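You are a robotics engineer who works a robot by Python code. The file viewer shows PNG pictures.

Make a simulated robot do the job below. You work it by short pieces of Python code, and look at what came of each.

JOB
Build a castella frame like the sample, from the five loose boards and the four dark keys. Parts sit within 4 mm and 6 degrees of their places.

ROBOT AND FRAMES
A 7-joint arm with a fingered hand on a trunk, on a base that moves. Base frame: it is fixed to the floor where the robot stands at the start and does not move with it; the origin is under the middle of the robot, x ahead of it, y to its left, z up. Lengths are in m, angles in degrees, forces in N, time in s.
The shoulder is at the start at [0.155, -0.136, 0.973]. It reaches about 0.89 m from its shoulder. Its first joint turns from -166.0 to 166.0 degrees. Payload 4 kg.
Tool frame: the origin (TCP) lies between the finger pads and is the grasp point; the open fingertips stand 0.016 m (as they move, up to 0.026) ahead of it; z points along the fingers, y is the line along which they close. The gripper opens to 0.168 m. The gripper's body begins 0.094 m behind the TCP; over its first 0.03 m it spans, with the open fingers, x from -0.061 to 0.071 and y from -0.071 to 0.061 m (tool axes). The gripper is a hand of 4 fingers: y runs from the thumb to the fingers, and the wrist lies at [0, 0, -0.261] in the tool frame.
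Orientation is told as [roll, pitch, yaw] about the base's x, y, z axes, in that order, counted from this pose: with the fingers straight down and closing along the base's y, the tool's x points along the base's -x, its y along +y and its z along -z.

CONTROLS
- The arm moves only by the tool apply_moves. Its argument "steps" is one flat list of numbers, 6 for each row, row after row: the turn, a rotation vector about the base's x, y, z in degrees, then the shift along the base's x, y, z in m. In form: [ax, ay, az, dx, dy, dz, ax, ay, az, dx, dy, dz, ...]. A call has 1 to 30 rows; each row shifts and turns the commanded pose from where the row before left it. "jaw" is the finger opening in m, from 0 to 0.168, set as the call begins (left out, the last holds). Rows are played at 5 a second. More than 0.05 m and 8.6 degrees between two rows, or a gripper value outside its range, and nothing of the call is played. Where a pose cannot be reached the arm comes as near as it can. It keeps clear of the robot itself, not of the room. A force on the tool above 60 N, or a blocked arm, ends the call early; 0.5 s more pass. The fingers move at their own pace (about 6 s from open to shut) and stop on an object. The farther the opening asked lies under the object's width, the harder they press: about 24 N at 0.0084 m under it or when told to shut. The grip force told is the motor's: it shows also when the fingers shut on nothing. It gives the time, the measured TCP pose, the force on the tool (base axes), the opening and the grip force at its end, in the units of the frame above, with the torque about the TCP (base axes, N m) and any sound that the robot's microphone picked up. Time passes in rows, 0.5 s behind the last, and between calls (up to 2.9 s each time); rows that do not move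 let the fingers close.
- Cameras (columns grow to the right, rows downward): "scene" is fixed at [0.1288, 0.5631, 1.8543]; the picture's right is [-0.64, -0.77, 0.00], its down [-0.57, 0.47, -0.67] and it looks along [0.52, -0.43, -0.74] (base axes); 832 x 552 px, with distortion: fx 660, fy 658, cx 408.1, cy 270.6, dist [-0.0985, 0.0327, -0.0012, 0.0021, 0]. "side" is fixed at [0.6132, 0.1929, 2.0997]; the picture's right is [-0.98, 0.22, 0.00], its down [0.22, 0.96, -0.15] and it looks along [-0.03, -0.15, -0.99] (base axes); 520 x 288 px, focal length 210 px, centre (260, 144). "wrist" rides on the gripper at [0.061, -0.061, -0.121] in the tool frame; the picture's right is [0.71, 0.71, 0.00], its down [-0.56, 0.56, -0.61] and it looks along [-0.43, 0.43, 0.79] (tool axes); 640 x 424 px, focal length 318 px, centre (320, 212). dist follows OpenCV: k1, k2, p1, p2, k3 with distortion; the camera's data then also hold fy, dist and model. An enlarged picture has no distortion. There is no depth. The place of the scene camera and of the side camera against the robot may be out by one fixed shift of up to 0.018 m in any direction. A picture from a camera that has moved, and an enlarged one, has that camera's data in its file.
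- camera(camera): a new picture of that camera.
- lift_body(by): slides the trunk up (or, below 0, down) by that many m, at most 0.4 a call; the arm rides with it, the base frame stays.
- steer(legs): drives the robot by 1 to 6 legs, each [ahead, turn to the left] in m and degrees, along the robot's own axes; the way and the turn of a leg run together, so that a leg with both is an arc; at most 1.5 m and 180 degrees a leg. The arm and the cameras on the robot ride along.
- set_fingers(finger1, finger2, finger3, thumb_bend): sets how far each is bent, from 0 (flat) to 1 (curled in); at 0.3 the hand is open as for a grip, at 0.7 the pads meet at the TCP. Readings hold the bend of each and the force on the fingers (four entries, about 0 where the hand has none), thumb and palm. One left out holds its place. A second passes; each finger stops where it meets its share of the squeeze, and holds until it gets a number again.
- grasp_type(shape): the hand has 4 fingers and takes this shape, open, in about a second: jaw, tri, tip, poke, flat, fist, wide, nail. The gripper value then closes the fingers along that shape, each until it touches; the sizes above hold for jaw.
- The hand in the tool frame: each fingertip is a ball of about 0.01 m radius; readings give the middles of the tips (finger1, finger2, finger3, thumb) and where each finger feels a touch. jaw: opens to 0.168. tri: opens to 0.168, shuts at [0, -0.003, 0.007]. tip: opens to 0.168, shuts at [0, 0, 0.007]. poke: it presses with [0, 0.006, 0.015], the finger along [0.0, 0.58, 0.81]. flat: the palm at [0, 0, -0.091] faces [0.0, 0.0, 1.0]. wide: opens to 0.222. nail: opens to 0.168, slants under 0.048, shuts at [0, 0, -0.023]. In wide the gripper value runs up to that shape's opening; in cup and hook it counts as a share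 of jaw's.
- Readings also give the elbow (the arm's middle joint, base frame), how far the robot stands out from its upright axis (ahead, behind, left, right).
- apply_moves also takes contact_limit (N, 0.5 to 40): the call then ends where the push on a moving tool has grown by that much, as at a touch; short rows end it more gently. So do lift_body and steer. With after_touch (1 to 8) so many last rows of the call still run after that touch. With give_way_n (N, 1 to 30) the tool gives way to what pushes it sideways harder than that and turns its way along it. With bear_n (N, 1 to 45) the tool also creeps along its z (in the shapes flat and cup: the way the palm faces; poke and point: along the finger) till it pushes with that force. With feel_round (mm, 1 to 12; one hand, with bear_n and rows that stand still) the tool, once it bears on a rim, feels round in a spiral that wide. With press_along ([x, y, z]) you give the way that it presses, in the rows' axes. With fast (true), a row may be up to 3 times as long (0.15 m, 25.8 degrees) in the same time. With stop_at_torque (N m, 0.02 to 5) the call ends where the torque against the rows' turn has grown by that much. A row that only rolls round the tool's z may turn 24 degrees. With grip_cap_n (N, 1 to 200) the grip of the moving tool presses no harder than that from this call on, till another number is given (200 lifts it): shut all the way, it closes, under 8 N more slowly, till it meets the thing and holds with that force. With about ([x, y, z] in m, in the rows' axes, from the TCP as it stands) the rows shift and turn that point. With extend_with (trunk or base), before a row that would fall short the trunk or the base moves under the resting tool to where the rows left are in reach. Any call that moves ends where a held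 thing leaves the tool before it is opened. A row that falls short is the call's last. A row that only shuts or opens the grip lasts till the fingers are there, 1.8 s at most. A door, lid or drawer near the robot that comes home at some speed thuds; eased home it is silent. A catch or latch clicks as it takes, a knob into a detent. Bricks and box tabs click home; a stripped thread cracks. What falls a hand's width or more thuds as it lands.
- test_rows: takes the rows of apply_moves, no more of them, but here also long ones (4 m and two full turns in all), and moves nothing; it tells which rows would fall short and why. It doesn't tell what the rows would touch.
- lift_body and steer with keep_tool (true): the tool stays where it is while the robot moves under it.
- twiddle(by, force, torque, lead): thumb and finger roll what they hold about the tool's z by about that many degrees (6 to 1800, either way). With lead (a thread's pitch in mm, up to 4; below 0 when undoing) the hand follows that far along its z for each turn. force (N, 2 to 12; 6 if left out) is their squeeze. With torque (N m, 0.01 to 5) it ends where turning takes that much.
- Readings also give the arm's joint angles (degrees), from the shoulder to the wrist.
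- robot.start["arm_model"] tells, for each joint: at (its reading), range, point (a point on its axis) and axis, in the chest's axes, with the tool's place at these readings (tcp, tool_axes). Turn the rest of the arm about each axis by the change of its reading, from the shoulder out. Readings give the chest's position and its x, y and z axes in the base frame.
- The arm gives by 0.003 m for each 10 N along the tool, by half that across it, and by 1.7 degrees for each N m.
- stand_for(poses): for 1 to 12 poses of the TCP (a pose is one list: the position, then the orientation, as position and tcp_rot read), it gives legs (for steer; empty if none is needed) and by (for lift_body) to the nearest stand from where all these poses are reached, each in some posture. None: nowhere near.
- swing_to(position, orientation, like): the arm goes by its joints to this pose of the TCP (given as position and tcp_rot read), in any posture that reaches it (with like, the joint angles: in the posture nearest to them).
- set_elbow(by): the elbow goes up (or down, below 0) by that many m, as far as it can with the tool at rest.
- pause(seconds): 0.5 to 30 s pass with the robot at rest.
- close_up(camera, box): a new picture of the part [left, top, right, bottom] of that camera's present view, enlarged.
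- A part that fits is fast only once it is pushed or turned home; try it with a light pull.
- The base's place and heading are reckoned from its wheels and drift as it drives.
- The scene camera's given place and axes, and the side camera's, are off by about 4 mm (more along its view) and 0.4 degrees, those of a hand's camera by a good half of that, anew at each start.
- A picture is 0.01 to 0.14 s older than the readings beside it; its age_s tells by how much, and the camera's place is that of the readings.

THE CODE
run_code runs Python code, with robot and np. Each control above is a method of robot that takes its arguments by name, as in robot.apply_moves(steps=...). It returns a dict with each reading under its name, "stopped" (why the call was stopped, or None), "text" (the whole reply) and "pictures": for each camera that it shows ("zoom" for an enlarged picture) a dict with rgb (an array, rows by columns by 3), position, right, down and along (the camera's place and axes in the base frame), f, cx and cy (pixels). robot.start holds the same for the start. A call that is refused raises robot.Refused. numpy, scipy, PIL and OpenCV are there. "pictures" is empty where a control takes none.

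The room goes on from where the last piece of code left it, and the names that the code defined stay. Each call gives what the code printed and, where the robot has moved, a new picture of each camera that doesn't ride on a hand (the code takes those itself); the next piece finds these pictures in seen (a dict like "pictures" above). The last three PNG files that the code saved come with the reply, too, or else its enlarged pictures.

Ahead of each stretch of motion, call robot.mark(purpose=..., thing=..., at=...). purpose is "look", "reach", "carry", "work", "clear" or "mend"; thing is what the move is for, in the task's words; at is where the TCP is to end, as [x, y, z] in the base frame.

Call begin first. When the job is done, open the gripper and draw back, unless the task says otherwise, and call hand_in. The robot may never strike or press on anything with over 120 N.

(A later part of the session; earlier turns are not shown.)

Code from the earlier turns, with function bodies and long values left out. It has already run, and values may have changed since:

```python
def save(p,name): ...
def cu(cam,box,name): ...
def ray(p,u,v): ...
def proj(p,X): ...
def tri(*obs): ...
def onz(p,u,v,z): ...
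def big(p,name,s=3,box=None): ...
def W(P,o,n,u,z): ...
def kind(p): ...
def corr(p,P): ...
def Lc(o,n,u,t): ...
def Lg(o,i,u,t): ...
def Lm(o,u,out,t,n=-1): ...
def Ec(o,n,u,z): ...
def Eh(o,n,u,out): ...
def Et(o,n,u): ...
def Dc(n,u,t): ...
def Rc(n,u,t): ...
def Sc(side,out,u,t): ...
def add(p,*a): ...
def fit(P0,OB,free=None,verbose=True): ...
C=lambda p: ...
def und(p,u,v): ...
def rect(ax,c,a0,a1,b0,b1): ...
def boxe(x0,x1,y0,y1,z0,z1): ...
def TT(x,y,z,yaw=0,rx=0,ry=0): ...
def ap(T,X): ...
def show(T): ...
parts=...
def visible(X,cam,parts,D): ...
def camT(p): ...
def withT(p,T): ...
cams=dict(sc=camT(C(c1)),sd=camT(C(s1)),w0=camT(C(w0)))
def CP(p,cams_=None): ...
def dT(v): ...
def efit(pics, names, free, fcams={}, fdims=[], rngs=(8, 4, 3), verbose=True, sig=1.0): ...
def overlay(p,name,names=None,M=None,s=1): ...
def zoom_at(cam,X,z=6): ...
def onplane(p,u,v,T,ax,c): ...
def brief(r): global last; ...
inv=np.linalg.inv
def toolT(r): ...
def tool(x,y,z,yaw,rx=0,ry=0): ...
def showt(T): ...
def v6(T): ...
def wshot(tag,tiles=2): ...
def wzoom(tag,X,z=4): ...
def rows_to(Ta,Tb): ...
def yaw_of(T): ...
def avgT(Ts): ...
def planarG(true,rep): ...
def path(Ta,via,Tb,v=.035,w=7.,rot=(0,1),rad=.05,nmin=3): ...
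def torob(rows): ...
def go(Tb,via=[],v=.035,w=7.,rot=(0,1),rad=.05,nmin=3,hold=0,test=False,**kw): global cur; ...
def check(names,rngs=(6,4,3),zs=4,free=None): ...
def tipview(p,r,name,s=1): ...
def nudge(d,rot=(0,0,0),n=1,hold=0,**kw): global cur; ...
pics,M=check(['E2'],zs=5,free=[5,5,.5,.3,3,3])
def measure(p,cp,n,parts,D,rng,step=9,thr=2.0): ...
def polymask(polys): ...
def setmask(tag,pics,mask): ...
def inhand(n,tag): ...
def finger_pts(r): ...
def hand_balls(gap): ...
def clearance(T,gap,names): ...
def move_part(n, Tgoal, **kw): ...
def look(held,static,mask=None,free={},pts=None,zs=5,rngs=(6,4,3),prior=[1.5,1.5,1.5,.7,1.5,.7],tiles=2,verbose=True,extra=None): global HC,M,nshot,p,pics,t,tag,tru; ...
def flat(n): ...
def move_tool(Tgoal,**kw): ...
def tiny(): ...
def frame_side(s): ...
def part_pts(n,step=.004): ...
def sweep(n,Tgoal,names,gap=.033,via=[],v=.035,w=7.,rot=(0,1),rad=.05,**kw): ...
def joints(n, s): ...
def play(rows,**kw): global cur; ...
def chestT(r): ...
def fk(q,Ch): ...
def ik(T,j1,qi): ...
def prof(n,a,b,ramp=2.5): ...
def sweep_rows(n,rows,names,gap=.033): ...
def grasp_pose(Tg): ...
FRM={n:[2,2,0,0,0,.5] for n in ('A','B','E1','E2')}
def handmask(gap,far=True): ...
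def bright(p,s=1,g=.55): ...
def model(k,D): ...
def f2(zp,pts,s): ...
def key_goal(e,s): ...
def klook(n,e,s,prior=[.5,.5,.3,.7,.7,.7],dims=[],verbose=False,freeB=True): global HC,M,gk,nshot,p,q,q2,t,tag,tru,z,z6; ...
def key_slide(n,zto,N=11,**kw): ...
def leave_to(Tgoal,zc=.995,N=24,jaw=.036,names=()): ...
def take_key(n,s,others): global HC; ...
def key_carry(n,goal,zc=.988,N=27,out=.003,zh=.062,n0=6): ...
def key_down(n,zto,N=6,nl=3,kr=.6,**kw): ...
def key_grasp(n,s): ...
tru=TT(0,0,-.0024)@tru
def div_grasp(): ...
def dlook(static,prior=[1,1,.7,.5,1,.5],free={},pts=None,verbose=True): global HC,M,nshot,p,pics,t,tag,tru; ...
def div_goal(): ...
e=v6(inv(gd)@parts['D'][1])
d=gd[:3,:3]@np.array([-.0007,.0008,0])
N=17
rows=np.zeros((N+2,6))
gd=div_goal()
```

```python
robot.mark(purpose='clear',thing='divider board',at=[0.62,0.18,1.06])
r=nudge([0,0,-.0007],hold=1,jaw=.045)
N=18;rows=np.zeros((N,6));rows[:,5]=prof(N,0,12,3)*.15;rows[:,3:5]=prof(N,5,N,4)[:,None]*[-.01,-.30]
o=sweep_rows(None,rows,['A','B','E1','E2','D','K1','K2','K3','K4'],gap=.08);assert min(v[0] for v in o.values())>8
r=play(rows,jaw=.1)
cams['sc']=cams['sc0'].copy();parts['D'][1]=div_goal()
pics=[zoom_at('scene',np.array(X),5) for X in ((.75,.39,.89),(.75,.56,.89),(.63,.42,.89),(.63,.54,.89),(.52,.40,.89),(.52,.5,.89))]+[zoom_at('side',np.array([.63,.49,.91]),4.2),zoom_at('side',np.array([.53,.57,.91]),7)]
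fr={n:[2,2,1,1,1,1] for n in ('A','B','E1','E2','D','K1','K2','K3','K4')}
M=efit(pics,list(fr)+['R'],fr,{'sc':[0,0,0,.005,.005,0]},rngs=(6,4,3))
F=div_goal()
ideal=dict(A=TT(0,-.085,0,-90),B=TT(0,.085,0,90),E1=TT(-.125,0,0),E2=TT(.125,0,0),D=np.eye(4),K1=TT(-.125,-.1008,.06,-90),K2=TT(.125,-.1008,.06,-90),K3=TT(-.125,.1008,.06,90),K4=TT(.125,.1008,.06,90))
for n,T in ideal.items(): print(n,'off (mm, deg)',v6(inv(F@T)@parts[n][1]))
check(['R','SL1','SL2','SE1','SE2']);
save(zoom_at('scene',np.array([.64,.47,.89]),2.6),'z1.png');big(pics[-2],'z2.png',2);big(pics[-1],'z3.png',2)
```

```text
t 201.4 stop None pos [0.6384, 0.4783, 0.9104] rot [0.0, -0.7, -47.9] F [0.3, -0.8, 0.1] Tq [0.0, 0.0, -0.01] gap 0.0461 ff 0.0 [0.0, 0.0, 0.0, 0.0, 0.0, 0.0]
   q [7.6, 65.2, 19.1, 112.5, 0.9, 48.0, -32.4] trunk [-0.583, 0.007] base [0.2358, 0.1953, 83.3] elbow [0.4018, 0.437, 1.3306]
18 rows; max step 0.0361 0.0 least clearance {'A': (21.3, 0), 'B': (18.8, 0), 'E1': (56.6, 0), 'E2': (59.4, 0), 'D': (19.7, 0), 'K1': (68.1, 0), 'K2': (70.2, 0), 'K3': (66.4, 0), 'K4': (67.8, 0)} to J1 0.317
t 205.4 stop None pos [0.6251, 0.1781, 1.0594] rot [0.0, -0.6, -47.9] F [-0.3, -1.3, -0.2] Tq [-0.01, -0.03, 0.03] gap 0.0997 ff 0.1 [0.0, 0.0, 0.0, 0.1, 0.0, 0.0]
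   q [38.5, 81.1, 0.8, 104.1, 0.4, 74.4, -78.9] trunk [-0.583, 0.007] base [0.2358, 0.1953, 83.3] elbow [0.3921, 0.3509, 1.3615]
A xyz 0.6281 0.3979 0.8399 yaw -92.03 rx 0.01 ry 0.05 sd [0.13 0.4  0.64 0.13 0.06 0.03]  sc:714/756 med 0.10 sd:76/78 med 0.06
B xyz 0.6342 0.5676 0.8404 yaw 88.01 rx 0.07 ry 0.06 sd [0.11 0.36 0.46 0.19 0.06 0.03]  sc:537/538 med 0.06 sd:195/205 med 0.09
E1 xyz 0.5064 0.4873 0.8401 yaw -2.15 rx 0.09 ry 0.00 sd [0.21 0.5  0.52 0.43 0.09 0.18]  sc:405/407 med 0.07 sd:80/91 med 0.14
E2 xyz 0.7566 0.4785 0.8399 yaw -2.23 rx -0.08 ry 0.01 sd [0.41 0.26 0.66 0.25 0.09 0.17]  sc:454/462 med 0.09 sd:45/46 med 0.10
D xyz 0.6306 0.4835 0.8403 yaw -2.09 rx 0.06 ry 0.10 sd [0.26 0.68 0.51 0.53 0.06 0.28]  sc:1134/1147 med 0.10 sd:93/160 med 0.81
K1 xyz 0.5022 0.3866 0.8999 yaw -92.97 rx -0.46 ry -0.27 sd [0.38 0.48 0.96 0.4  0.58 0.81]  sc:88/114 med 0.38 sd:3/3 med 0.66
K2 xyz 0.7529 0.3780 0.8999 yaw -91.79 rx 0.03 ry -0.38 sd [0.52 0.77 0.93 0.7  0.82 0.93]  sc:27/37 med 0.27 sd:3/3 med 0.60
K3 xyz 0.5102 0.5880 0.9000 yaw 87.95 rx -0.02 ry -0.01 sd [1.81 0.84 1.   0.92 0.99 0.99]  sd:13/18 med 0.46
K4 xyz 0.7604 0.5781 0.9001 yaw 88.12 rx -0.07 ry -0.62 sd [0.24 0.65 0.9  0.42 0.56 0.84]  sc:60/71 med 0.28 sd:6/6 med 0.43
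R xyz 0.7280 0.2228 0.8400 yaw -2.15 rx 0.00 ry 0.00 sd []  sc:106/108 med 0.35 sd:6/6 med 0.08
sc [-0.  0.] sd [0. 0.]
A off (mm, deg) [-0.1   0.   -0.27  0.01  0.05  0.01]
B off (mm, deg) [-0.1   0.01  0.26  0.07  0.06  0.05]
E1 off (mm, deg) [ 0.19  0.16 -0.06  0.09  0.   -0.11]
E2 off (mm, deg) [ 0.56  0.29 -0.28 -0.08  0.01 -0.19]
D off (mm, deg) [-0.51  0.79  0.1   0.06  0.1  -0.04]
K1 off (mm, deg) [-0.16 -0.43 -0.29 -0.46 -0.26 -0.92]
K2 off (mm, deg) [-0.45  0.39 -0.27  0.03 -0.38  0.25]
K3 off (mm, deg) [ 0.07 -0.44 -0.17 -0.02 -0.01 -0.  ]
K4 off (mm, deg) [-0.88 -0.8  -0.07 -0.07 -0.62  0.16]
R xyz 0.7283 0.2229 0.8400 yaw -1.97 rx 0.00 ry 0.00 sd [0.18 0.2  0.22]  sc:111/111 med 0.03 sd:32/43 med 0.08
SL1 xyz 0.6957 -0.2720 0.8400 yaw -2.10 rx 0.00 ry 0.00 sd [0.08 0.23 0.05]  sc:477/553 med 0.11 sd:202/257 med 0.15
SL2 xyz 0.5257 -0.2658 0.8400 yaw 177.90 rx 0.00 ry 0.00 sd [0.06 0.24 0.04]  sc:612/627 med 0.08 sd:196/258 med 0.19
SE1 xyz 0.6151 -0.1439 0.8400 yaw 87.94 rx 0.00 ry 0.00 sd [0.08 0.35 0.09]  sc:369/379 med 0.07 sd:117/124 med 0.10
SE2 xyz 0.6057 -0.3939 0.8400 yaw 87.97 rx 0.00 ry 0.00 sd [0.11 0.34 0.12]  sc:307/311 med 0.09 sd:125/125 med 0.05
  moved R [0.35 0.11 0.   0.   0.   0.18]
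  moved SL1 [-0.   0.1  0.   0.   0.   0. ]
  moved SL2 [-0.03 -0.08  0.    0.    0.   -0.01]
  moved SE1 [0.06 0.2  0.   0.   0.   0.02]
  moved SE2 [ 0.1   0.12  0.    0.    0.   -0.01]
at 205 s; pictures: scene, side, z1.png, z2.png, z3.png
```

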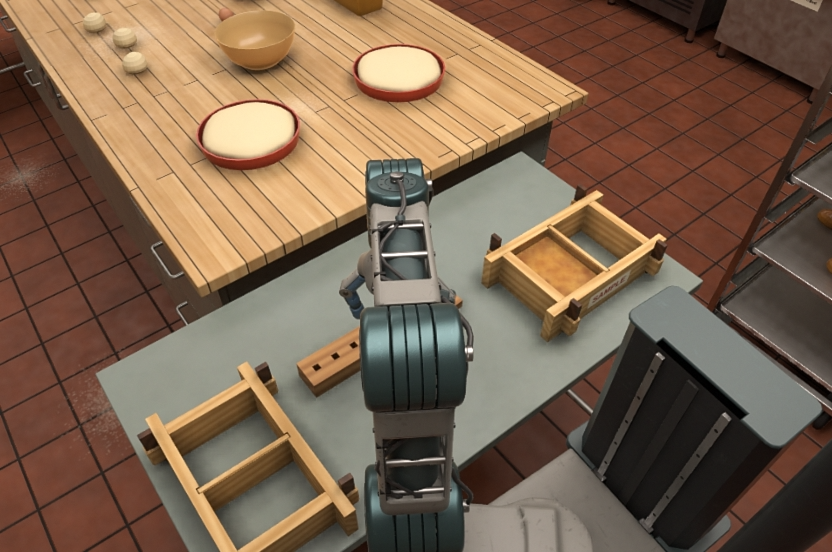

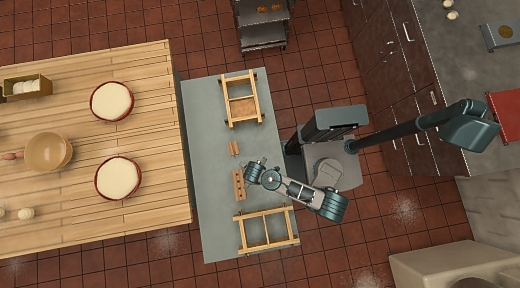

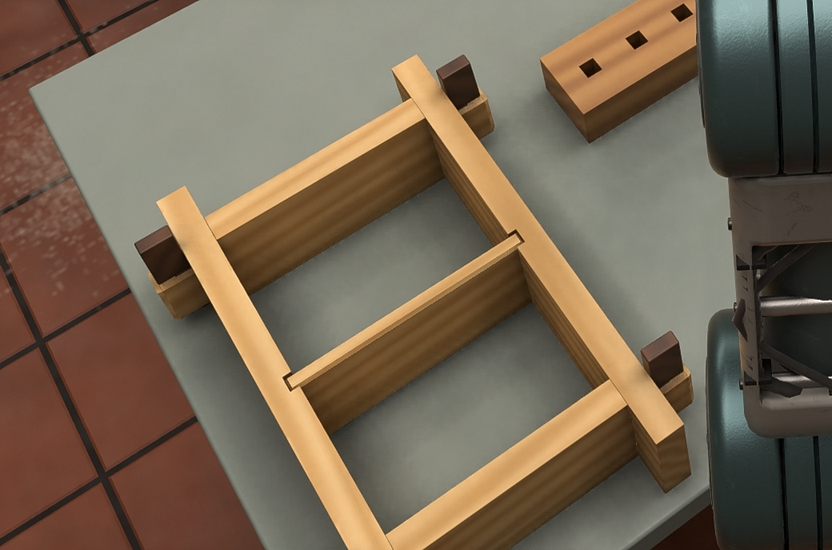

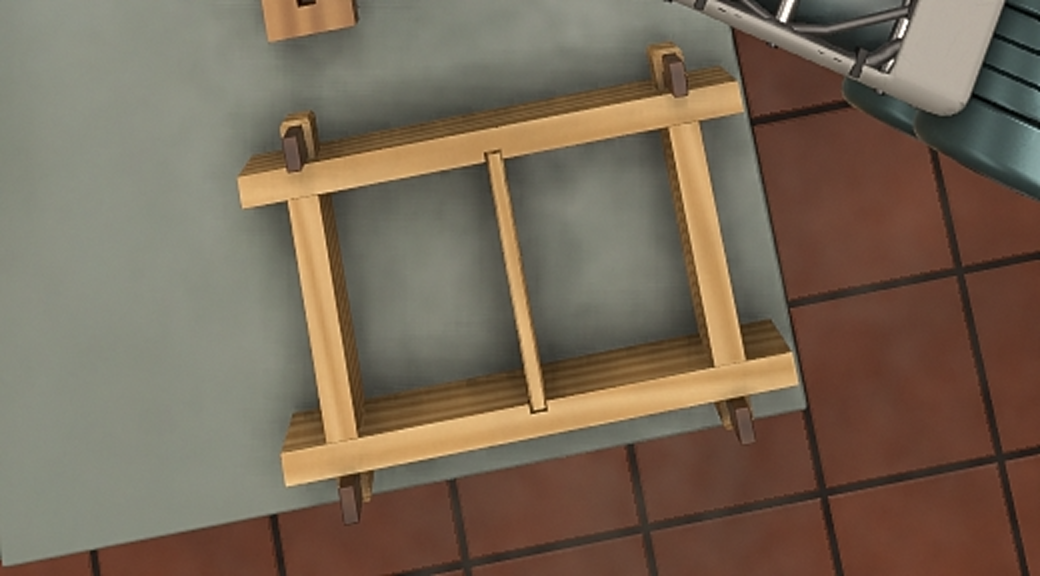

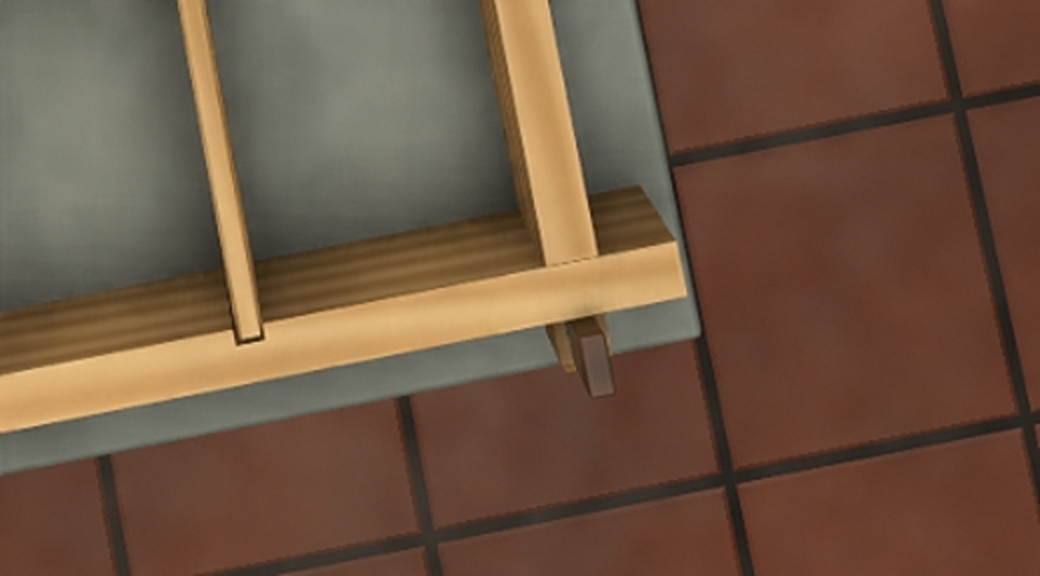

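Request:
hand_in()

```text
Handed in.
```

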